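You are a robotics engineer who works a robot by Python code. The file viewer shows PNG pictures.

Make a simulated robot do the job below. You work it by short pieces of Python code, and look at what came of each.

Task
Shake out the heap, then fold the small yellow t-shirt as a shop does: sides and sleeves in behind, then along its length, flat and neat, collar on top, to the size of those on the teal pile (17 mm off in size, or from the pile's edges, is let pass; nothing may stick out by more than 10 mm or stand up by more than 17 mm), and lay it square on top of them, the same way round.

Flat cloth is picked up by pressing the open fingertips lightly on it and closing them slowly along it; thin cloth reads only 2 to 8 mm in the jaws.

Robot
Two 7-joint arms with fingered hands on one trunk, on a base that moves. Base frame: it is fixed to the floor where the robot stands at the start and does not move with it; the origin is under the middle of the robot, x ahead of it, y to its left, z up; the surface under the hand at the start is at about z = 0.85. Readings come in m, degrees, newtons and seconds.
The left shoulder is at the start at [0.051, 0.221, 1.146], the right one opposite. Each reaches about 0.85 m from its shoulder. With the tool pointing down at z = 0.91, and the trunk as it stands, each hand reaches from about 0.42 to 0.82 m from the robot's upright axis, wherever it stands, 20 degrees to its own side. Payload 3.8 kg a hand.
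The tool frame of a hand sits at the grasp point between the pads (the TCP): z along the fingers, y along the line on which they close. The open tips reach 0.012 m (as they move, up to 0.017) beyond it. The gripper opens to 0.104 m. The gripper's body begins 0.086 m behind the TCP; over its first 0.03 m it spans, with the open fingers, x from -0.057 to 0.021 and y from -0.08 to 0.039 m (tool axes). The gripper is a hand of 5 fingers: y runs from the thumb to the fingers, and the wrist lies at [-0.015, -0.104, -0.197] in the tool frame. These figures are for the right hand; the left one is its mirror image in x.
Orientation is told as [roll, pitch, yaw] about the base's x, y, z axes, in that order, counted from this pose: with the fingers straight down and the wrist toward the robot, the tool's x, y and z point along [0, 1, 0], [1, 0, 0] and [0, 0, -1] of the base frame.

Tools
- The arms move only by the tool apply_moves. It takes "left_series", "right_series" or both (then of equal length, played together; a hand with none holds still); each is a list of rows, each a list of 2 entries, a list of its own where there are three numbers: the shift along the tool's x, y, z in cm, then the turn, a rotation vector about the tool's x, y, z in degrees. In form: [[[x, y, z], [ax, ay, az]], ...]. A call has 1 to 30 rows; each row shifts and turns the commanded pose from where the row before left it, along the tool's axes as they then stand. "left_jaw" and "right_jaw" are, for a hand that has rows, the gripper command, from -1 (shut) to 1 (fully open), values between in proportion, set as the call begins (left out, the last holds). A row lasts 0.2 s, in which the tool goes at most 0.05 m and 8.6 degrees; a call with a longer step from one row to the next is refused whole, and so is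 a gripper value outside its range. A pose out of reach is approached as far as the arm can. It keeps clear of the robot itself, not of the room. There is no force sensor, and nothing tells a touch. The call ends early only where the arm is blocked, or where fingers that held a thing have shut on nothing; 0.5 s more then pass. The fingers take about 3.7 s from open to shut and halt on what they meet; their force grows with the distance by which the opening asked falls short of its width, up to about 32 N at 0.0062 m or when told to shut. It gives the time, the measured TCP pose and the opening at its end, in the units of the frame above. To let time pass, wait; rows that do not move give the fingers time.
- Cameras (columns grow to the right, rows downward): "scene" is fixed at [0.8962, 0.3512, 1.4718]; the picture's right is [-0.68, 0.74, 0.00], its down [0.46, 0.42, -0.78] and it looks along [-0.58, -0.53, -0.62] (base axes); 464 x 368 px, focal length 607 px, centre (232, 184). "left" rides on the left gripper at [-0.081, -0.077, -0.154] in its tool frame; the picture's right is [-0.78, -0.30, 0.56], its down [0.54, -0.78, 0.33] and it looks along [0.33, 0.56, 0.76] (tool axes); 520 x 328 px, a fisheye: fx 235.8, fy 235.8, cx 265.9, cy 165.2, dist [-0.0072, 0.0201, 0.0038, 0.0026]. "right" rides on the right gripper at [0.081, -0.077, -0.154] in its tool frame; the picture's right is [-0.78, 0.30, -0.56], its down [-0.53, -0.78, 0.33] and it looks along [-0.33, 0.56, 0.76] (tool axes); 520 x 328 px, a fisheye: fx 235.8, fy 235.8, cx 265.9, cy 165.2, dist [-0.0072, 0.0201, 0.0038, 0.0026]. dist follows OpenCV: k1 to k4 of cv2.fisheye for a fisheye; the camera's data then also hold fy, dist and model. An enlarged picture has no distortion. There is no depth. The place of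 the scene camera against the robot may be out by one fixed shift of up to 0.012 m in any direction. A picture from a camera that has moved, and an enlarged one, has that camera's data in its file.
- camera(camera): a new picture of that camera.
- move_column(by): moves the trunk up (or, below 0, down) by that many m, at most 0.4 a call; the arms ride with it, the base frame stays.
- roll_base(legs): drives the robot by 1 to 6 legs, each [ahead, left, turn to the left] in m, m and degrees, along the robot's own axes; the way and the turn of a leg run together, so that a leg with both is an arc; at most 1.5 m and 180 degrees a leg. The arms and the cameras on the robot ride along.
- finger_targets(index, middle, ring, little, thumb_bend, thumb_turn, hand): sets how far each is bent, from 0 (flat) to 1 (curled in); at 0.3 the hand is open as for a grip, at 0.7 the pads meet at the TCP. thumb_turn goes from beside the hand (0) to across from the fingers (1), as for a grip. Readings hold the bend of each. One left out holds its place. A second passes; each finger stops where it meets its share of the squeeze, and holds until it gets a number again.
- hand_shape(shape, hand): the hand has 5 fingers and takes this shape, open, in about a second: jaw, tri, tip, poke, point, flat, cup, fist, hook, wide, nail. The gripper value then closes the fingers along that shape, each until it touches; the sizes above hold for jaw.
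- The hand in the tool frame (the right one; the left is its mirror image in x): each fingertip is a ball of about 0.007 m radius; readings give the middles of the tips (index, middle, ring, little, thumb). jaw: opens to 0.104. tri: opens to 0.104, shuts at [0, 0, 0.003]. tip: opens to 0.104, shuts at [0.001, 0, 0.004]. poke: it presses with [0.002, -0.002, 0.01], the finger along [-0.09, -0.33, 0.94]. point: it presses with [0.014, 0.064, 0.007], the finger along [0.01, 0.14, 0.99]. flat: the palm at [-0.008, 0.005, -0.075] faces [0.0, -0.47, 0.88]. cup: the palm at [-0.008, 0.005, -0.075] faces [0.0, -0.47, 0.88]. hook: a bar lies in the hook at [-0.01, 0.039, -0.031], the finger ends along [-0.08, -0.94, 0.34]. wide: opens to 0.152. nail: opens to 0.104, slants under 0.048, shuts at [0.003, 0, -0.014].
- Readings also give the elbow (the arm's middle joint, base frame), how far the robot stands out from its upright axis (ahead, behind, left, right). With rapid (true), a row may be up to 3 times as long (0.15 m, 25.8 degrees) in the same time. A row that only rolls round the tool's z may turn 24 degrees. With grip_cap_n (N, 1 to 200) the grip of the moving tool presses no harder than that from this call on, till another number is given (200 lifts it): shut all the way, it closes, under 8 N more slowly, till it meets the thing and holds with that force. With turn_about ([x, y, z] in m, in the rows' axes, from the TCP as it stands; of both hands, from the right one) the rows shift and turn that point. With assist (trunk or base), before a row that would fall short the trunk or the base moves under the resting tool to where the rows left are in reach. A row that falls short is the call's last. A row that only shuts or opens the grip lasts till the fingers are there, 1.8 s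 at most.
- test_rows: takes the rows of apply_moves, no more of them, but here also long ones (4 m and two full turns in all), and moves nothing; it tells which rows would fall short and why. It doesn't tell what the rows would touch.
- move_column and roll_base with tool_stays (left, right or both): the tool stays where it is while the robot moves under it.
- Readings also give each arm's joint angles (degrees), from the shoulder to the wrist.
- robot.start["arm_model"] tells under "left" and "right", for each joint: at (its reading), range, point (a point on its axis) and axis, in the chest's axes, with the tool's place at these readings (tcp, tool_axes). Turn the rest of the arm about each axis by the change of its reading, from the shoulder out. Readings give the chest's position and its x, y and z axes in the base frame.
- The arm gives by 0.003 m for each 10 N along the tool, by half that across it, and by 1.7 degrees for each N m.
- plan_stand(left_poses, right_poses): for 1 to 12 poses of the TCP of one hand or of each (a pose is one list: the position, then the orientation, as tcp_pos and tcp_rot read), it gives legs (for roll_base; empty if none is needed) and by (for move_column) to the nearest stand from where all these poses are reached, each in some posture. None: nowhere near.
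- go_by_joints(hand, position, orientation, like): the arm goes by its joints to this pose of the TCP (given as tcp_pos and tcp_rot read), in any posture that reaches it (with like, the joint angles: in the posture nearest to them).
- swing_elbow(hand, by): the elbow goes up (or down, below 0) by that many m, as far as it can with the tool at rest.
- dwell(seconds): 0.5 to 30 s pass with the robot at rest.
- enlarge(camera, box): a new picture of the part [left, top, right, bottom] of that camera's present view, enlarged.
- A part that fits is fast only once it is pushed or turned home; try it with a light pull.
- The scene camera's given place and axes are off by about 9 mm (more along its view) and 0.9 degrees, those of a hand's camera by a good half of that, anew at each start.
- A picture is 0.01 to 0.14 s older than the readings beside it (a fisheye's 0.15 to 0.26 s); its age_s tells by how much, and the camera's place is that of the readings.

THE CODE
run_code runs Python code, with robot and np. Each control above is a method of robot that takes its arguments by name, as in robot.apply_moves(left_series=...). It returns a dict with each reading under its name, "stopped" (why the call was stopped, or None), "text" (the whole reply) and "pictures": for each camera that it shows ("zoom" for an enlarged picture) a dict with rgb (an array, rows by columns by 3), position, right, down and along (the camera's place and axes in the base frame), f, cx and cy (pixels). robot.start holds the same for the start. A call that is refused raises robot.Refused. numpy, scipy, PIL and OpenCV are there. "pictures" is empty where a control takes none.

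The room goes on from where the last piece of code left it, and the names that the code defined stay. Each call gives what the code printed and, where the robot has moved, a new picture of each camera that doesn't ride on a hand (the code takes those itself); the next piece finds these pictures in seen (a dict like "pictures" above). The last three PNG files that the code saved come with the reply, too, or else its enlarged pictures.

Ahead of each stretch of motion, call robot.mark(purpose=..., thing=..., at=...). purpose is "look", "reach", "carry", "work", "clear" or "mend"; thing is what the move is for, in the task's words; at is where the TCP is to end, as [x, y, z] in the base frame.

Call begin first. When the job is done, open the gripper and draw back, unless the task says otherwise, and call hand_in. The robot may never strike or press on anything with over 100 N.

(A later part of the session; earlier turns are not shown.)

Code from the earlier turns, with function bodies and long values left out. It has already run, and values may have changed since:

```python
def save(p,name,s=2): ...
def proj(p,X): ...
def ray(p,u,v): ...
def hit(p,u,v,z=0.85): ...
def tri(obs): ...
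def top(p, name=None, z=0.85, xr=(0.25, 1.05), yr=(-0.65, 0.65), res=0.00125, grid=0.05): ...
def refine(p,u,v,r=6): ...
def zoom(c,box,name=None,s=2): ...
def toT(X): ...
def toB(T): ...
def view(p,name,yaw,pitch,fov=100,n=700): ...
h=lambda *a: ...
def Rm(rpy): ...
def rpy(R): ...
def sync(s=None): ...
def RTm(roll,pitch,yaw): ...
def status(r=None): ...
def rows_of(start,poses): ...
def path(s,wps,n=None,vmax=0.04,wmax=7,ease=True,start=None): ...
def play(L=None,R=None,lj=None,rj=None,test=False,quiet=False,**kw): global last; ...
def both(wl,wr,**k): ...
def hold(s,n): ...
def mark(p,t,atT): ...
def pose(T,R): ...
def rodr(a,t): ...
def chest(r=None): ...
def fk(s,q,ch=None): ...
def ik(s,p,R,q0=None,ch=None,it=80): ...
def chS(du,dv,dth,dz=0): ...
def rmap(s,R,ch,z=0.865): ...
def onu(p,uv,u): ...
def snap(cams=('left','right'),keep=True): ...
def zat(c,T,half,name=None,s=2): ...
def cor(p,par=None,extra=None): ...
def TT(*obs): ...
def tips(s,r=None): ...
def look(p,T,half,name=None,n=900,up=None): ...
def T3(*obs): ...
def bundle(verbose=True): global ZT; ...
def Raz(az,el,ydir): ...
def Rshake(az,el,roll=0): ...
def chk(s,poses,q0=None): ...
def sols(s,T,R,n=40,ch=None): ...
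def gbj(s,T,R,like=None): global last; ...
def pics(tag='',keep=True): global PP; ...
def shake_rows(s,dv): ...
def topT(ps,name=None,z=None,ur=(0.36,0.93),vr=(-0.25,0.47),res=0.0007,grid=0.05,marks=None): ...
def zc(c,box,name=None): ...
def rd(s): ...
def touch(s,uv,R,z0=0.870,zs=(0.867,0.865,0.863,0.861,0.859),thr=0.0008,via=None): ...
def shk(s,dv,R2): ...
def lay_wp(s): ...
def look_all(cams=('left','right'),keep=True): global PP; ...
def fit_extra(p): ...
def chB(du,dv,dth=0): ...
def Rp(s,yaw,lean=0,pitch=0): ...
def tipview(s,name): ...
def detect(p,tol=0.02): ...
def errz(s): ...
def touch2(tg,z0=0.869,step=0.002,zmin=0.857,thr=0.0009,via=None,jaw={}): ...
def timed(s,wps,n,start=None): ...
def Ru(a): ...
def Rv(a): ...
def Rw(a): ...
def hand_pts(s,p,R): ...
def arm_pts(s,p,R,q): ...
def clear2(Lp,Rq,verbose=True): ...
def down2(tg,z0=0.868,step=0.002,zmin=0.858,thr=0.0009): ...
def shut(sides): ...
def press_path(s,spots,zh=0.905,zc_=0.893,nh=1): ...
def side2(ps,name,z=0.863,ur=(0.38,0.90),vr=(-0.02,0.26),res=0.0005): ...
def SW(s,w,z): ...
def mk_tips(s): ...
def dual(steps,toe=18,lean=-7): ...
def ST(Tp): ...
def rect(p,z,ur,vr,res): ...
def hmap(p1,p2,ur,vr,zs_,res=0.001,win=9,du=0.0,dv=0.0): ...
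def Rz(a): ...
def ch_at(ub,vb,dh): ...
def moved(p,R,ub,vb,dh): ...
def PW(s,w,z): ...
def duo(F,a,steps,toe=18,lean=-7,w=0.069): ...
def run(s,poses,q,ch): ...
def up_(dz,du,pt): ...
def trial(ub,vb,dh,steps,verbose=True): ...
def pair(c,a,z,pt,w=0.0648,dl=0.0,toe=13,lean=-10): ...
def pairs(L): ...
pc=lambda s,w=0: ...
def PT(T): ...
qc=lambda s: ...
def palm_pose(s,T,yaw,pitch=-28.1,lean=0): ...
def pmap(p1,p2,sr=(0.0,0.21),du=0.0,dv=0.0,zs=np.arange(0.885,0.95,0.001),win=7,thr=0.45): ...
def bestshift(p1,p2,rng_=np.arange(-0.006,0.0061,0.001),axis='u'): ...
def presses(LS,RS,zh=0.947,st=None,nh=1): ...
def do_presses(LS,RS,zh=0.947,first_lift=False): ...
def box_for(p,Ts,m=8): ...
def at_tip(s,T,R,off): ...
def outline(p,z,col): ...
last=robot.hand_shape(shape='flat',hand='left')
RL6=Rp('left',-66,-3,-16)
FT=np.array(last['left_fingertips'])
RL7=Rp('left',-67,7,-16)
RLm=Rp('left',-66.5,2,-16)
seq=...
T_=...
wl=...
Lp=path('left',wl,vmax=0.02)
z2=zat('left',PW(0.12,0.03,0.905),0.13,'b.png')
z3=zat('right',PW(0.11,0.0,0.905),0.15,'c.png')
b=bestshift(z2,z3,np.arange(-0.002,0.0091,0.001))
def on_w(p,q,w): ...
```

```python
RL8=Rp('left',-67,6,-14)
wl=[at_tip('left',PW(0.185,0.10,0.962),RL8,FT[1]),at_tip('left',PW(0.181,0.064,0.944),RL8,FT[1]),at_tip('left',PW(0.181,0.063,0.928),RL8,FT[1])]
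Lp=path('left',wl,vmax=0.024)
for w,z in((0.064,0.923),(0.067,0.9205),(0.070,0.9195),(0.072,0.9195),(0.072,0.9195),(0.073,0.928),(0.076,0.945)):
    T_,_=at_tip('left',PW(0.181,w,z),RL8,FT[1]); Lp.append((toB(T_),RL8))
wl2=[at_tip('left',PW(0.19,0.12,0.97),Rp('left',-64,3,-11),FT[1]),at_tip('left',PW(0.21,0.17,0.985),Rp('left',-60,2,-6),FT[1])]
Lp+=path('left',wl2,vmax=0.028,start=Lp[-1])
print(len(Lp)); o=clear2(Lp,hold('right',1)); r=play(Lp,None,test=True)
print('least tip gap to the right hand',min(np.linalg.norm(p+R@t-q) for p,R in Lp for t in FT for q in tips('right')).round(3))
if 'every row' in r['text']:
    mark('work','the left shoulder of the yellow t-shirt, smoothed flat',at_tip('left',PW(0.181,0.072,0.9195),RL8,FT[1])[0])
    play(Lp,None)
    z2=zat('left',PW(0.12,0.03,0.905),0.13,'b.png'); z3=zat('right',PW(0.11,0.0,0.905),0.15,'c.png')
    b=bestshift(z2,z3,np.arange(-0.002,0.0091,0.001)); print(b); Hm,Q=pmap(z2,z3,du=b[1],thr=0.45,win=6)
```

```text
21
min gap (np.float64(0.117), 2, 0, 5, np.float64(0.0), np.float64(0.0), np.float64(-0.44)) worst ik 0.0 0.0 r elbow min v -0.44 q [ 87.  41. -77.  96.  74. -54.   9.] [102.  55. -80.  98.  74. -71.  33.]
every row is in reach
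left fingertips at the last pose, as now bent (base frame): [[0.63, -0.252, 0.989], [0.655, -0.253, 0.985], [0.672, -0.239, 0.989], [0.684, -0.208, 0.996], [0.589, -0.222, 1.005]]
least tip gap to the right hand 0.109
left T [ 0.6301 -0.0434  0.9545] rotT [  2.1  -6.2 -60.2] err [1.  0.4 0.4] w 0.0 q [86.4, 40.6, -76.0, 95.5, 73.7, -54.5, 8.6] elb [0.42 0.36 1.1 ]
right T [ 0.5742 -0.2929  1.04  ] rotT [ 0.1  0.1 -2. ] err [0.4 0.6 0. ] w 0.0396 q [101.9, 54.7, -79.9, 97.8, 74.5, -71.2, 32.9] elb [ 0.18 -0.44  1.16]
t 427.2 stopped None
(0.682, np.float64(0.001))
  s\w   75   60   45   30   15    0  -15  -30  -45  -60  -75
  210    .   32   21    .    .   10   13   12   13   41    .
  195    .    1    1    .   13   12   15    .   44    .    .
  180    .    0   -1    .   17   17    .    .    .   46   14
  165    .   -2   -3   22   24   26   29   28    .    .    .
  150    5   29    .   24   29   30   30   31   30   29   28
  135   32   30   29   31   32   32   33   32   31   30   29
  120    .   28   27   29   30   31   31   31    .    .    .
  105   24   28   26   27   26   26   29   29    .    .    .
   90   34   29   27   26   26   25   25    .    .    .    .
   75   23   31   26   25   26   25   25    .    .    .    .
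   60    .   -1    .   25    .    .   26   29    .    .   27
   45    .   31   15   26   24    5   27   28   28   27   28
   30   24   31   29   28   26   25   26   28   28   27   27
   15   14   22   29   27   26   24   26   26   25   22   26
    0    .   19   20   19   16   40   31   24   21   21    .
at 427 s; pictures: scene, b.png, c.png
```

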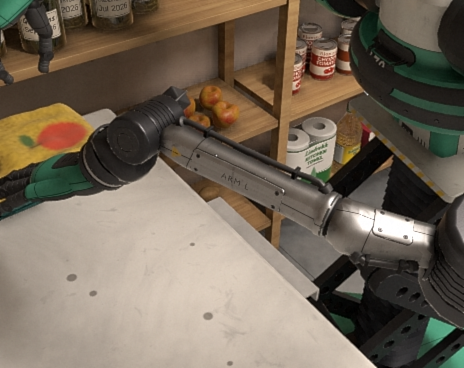

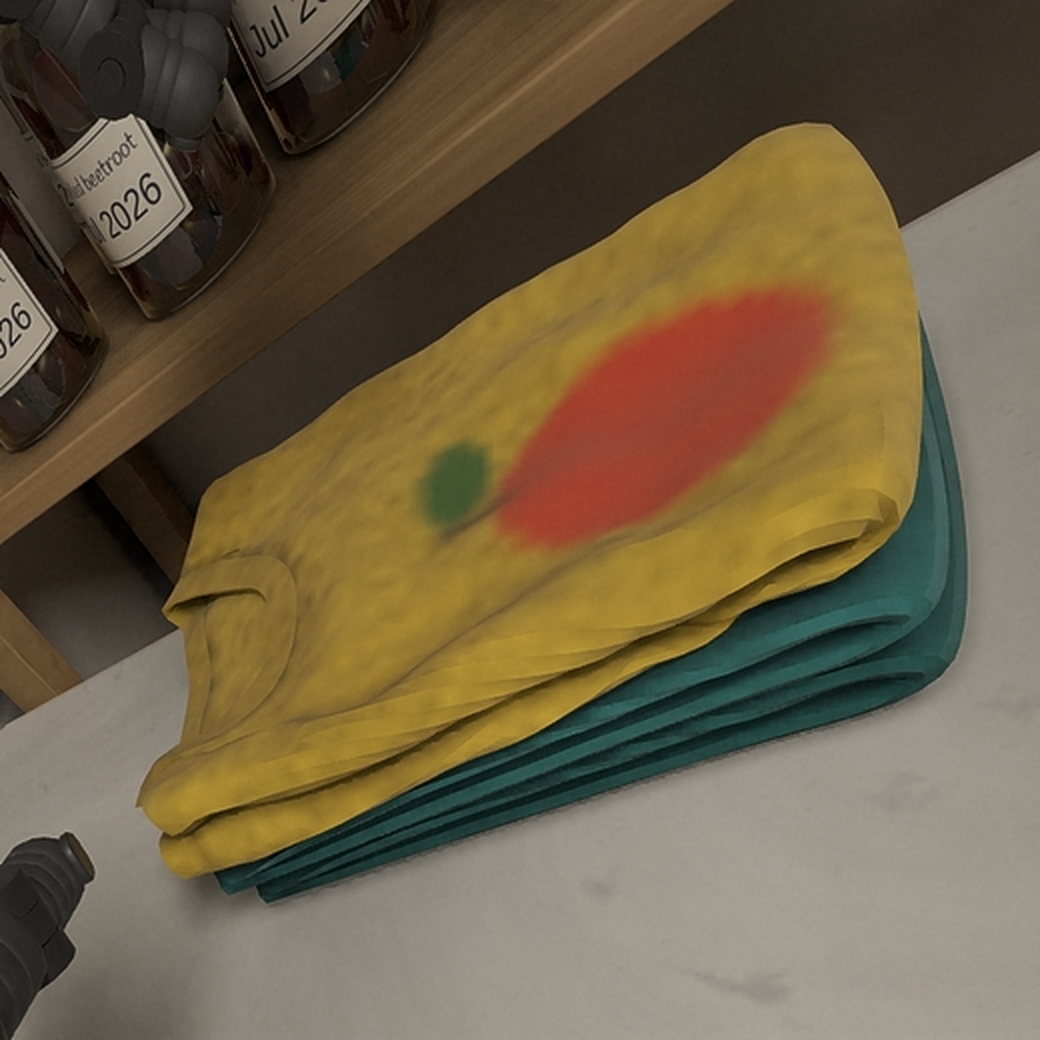

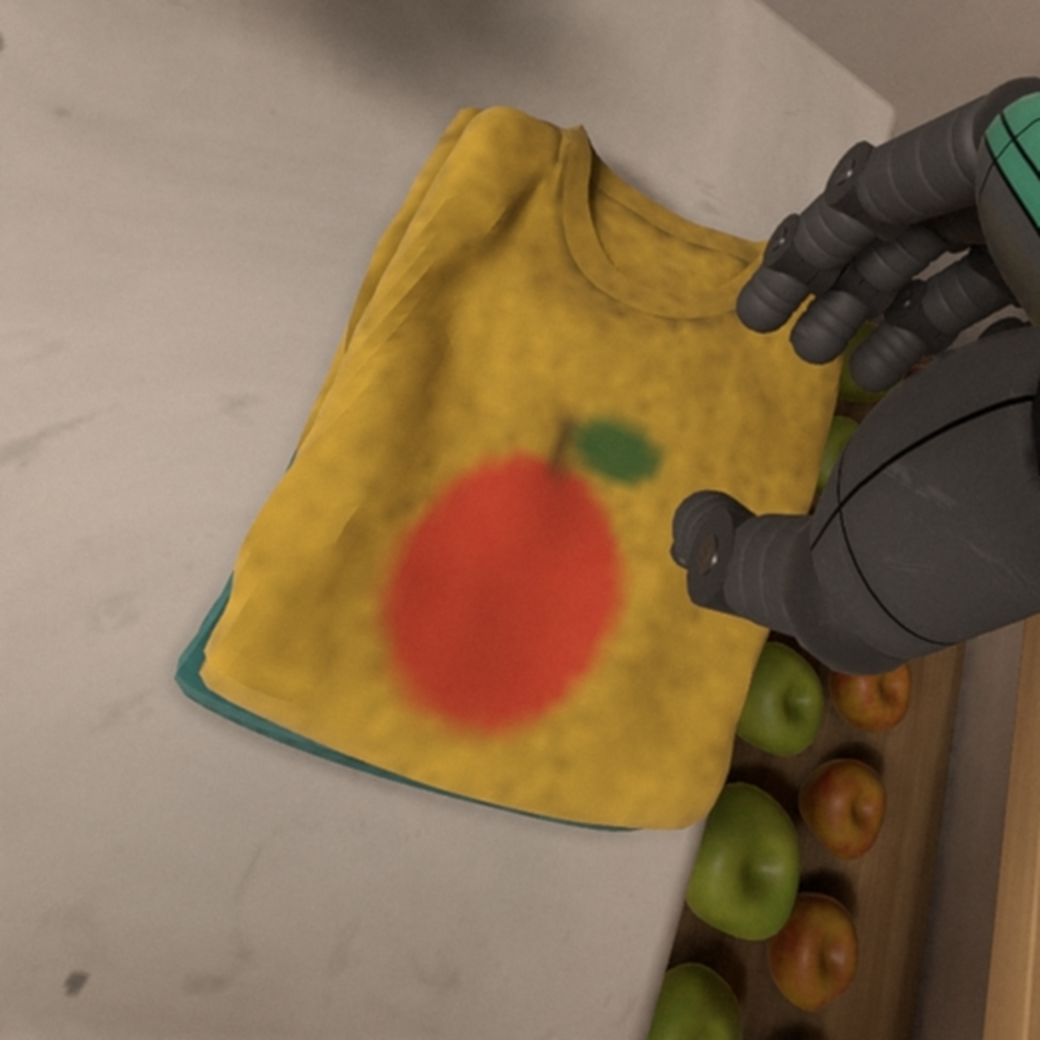

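```python
zc3=zat('right',PW(0.16,0.085,0.91),0.06,'a.png')
topT([zc3],'b.png',z=0.91,ur=(0.585,0.715),vr=(-0.26,-0.18),res=0.00014,grid=0.01)
s_,w_=outline(z3,0.905,'y'); print('left extreme',w_.max().round(4),'at s',s_[w_.argmax()].round(3),'near',s_.min().round(4))
for s0 in (0.10,0.12,0.14,0.16,0.18,0.195):
    k=np.abs(s_-s0)<0.002; print(s0,w_[k].max().round(4))
print('teal left edge (left cam, upright)',[on_w(z2,q,0.086)[[0,2]].tolist() for q in((230,872),(450,772),(640,672))])
for q in((155,765),(240,735),(350,705),(470,630)):
    print(q,[on_w(z2,q,w)[[0,2]].tolist() for w in(0.06,0.07)])
```

```text
left extreme 0.0956 at s 0.183 near -0.0019
0.1 0.0882
0.12 0.0917
0.14 0.0947
0.16 0.0947
0.18 0.0952
0.195 0.0953
teal left edge (left cam, upright) [[0.1907, 0.8883], [0.1112, 0.895], [0.0602, 0.9033]]
(155, 765) [[0.203, 0.9212], [0.1955, 0.9285]]
(240, 735) [[0.1712, 0.9174], [0.1651, 0.9249]]
(350, 705) [[0.1364, 0.9102], [0.1318, 0.918]]
(470, 630) [[0.0978, 0.9162], [0.0947, 0.9237]]
at 427 s; pictures: a.png, b.png
```

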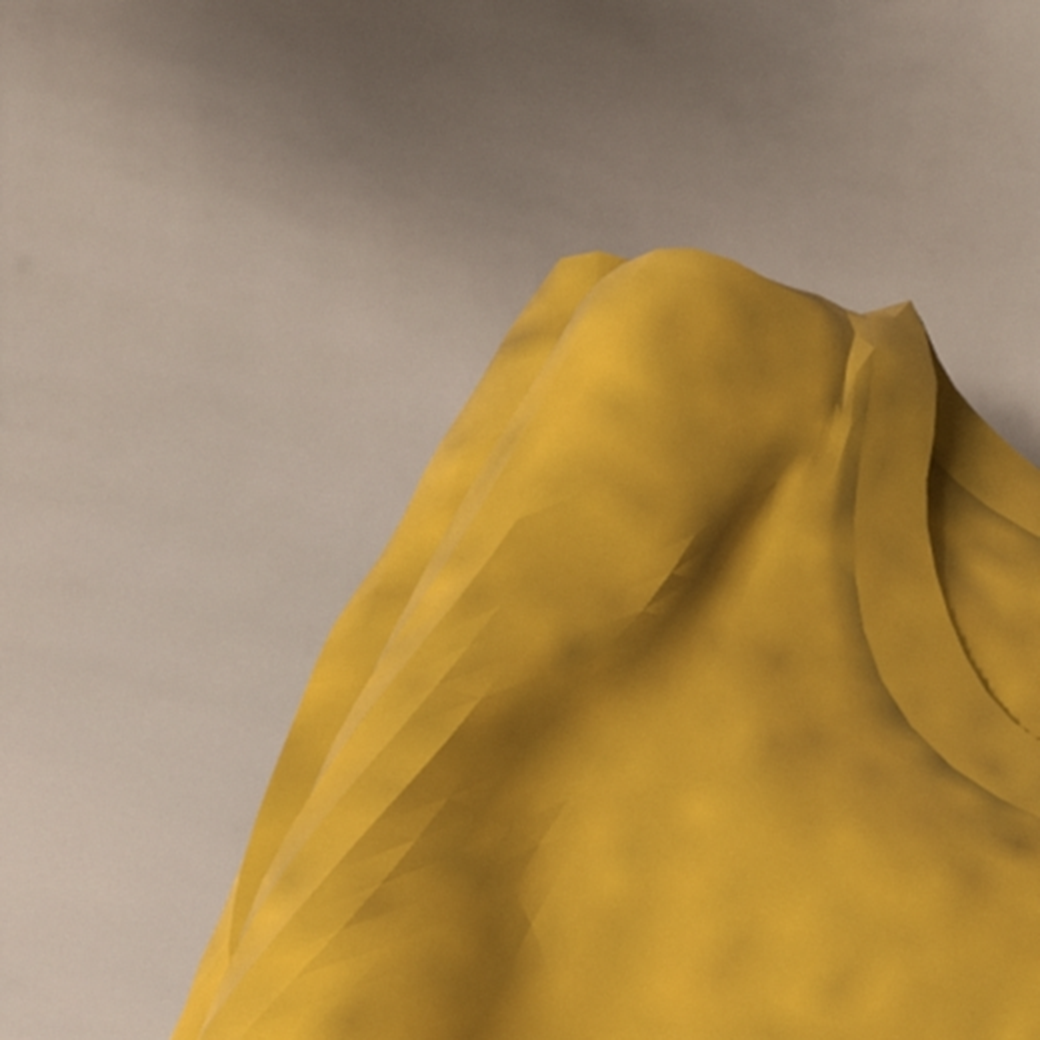

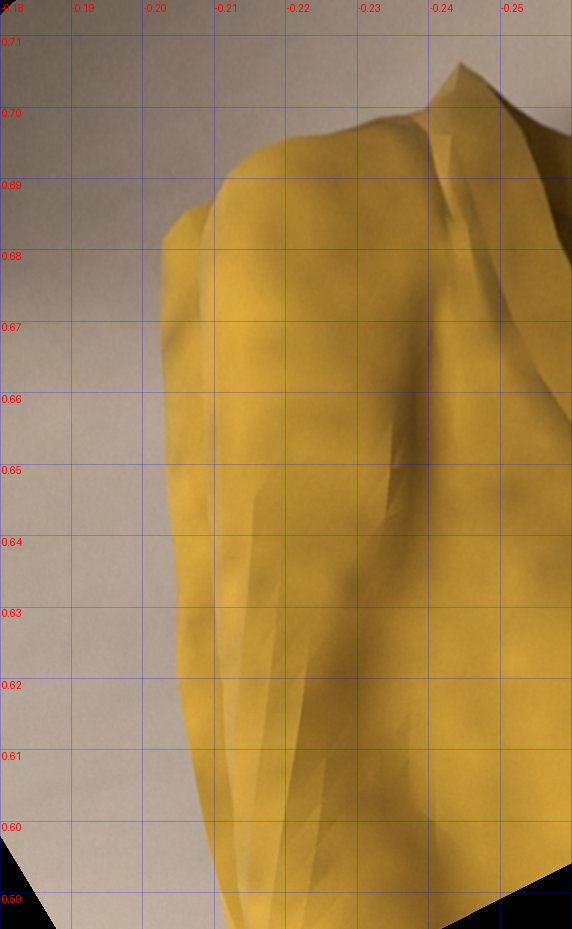

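```python
wl=[([0.58,0.03,1.03],Rp('left',-42,1,-3)),([0.54,0.12,1.09],Rp('left',-20,0,0))]
wr=[([0.535,-0.295,1.08],Rp('right',-3,0,0)),([0.50,-0.30,1.11],Rp('right',-4,0,0))]
Lp,Rq=both(wl,wr,vmax=0.024,wmax=5); print(len(Lp)); o=clear2(Lp,Rq); r=play(Lp,Rq,test=True)
if 'every row' in r['text'] and min(x[0] for x in o)>0.03 and min(x[6] for x in o)>=-0.48:
    mark('clear','the yellow t-shirt on the teal pile',[0.50,-0.30,1.11])
    play(Lp,Rq,rj=1)
    last=robot.hand_shape(shape='jaw',hand='left')
    last=robot.dwell(seconds=1.0)
    print(last['left_shape'],last['left_grip_width'],last['right_grip_width'])
    P=snap(('scene',),keep=False); save(P['scene'],'a.png'); z3=zat('right',PW(0.11,0,0.9),0.15,'b.png')
    topT([z3],'c.png',z=0.912,ur=(0.45,0.74),vr=(-0.43,-0.17),res=0.0004,grid=0.02)
    s_,w_=outline(z3,0.912,'y'); print('yellow s',s_.min().round(4),s_.max().round(4),'w',w_.min().round(4),w_.max().round(4))
```

```text
13
min gap (np.float64(0.176), 11, 11, 0, np.float64(0.0), np.float64(0.0), np.float64(-0.44)) worst ik 0.0 0.0 r elbow min v -0.46 q [102.  65. -67. 125.  76. -89.  53.] [109.  64. -75. 110.  81. -82.  36.]
every row is in reach
left fingertips at the last pose, as now bent (base frame): [[0.631, -0.042, 1.115], [0.651, -0.026, 1.11], [0.654, -0.004, 1.114], [0.645, 0.027, 1.123], [0.582, -0.045, 1.137]]
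right fingertips at the last pose, as now bent (base frame): [[0.463, -0.387, 1.106], [0.46, -0.404, 1.106], [0.456, -0.42, 1.109], [0.454, -0.434, 1.122], [0.41, -0.38, 1.107]]
left T [0.5413 0.1203 1.0897] rotT [  0.2  -0.3 -19.9] err [ 1.3  0.3 -0.3] w 0.0 q [101.6, 64.9, -67.4, 125.5, 76.0, -88.2, 52.8] elb [0.36 0.46 1.17]
right T [ 0.5009 -0.2997  1.1098] rotT [ 0.  -0.2 -3.6] err [ 0.9  0.3 -0.2] w 0.0981 q [109.6, 64.4, -76.3, 109.5, 81.3, -80.6, 35.6] elb [ 0.13 -0.46  1.18]
t 430.3 stopped None
jaw 0.0968 0.0981
yellow s -0.0033 0.2248 w -0.0972 0.0948
at 433 s; pictures: scene, a.png, b.png, c.png
```

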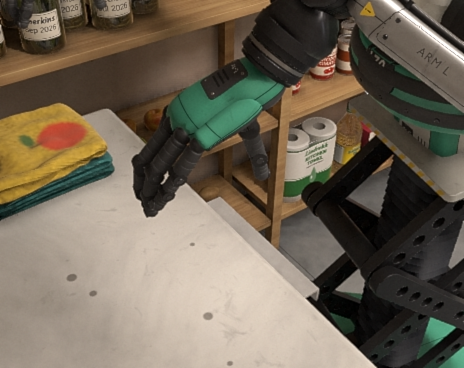

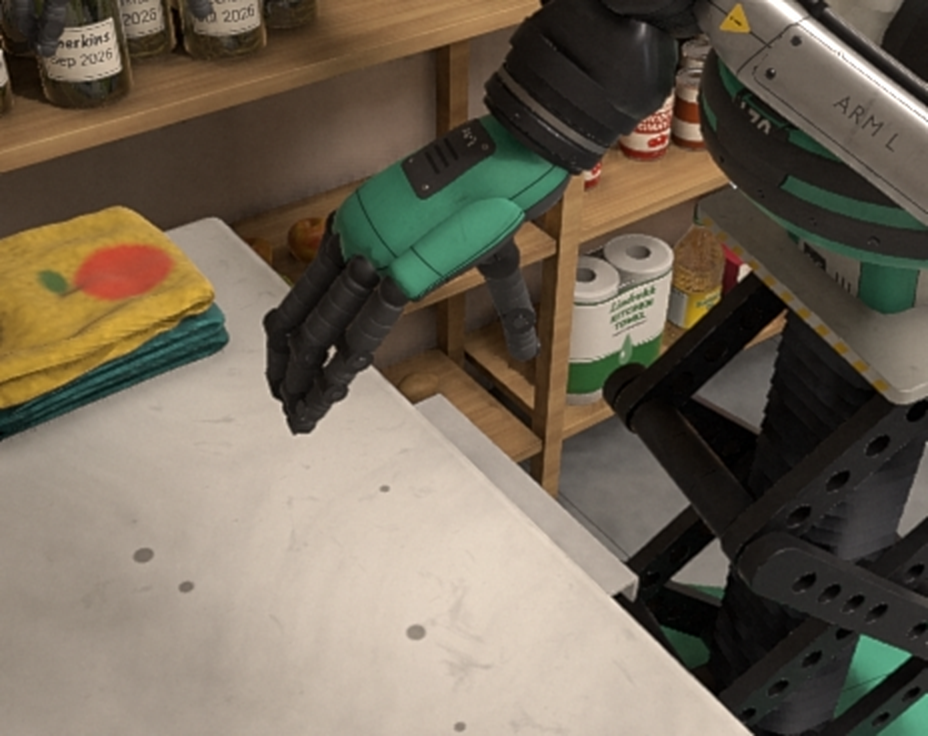

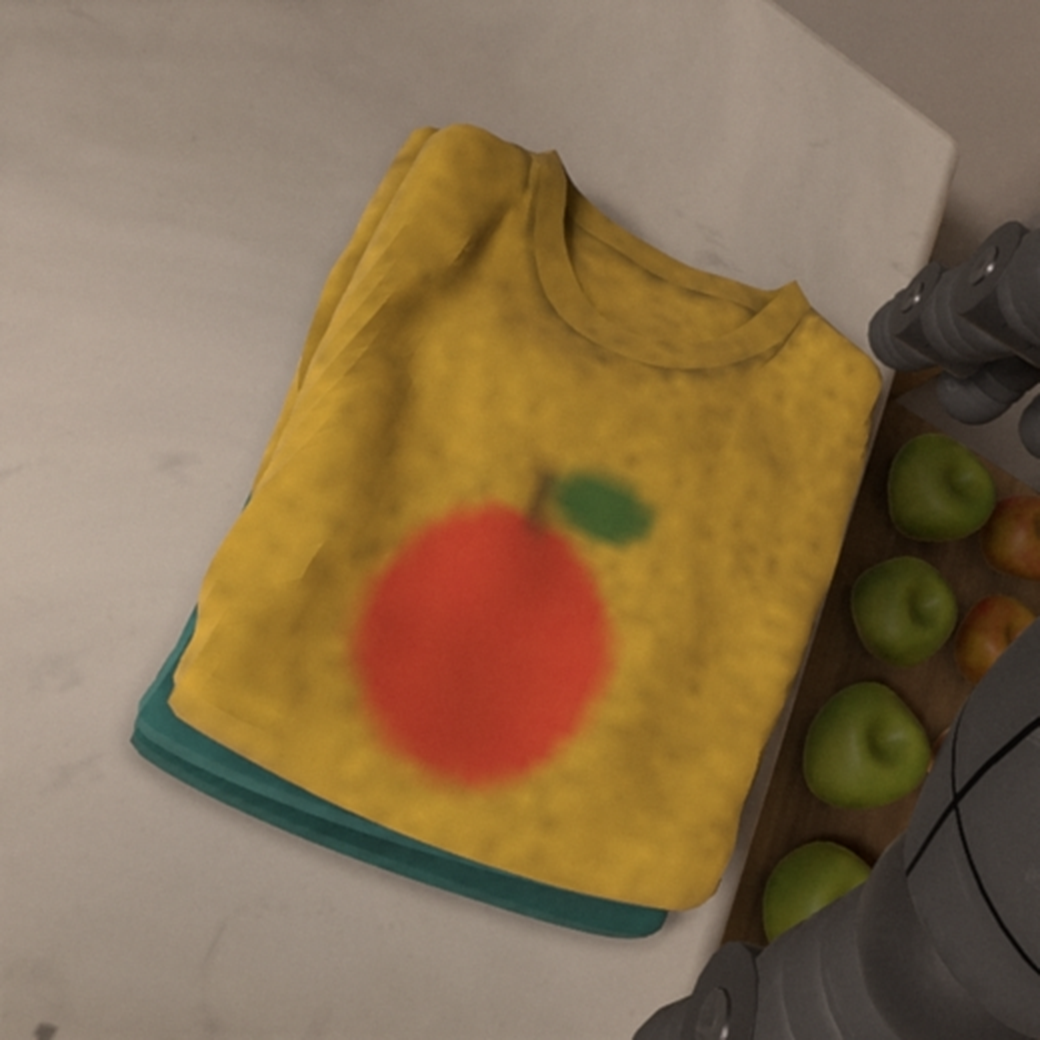

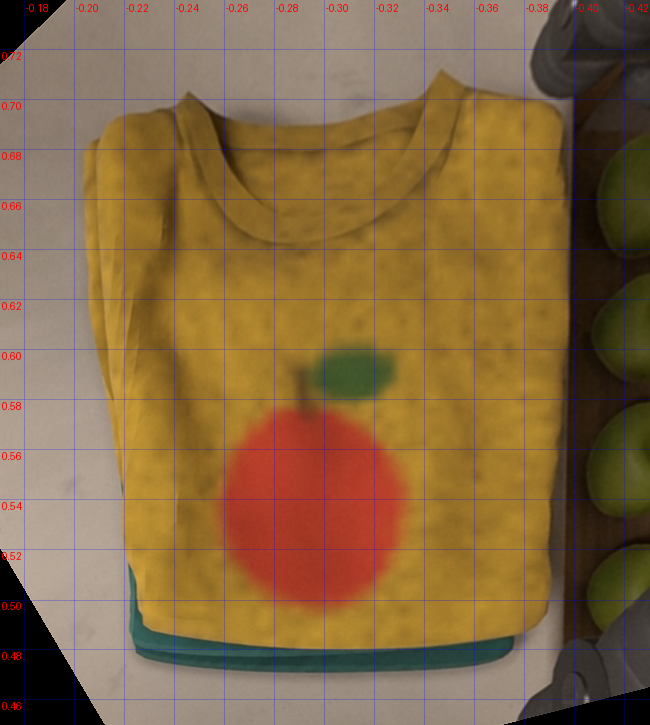

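Request:
hand_in()

```text
Handed in.
```

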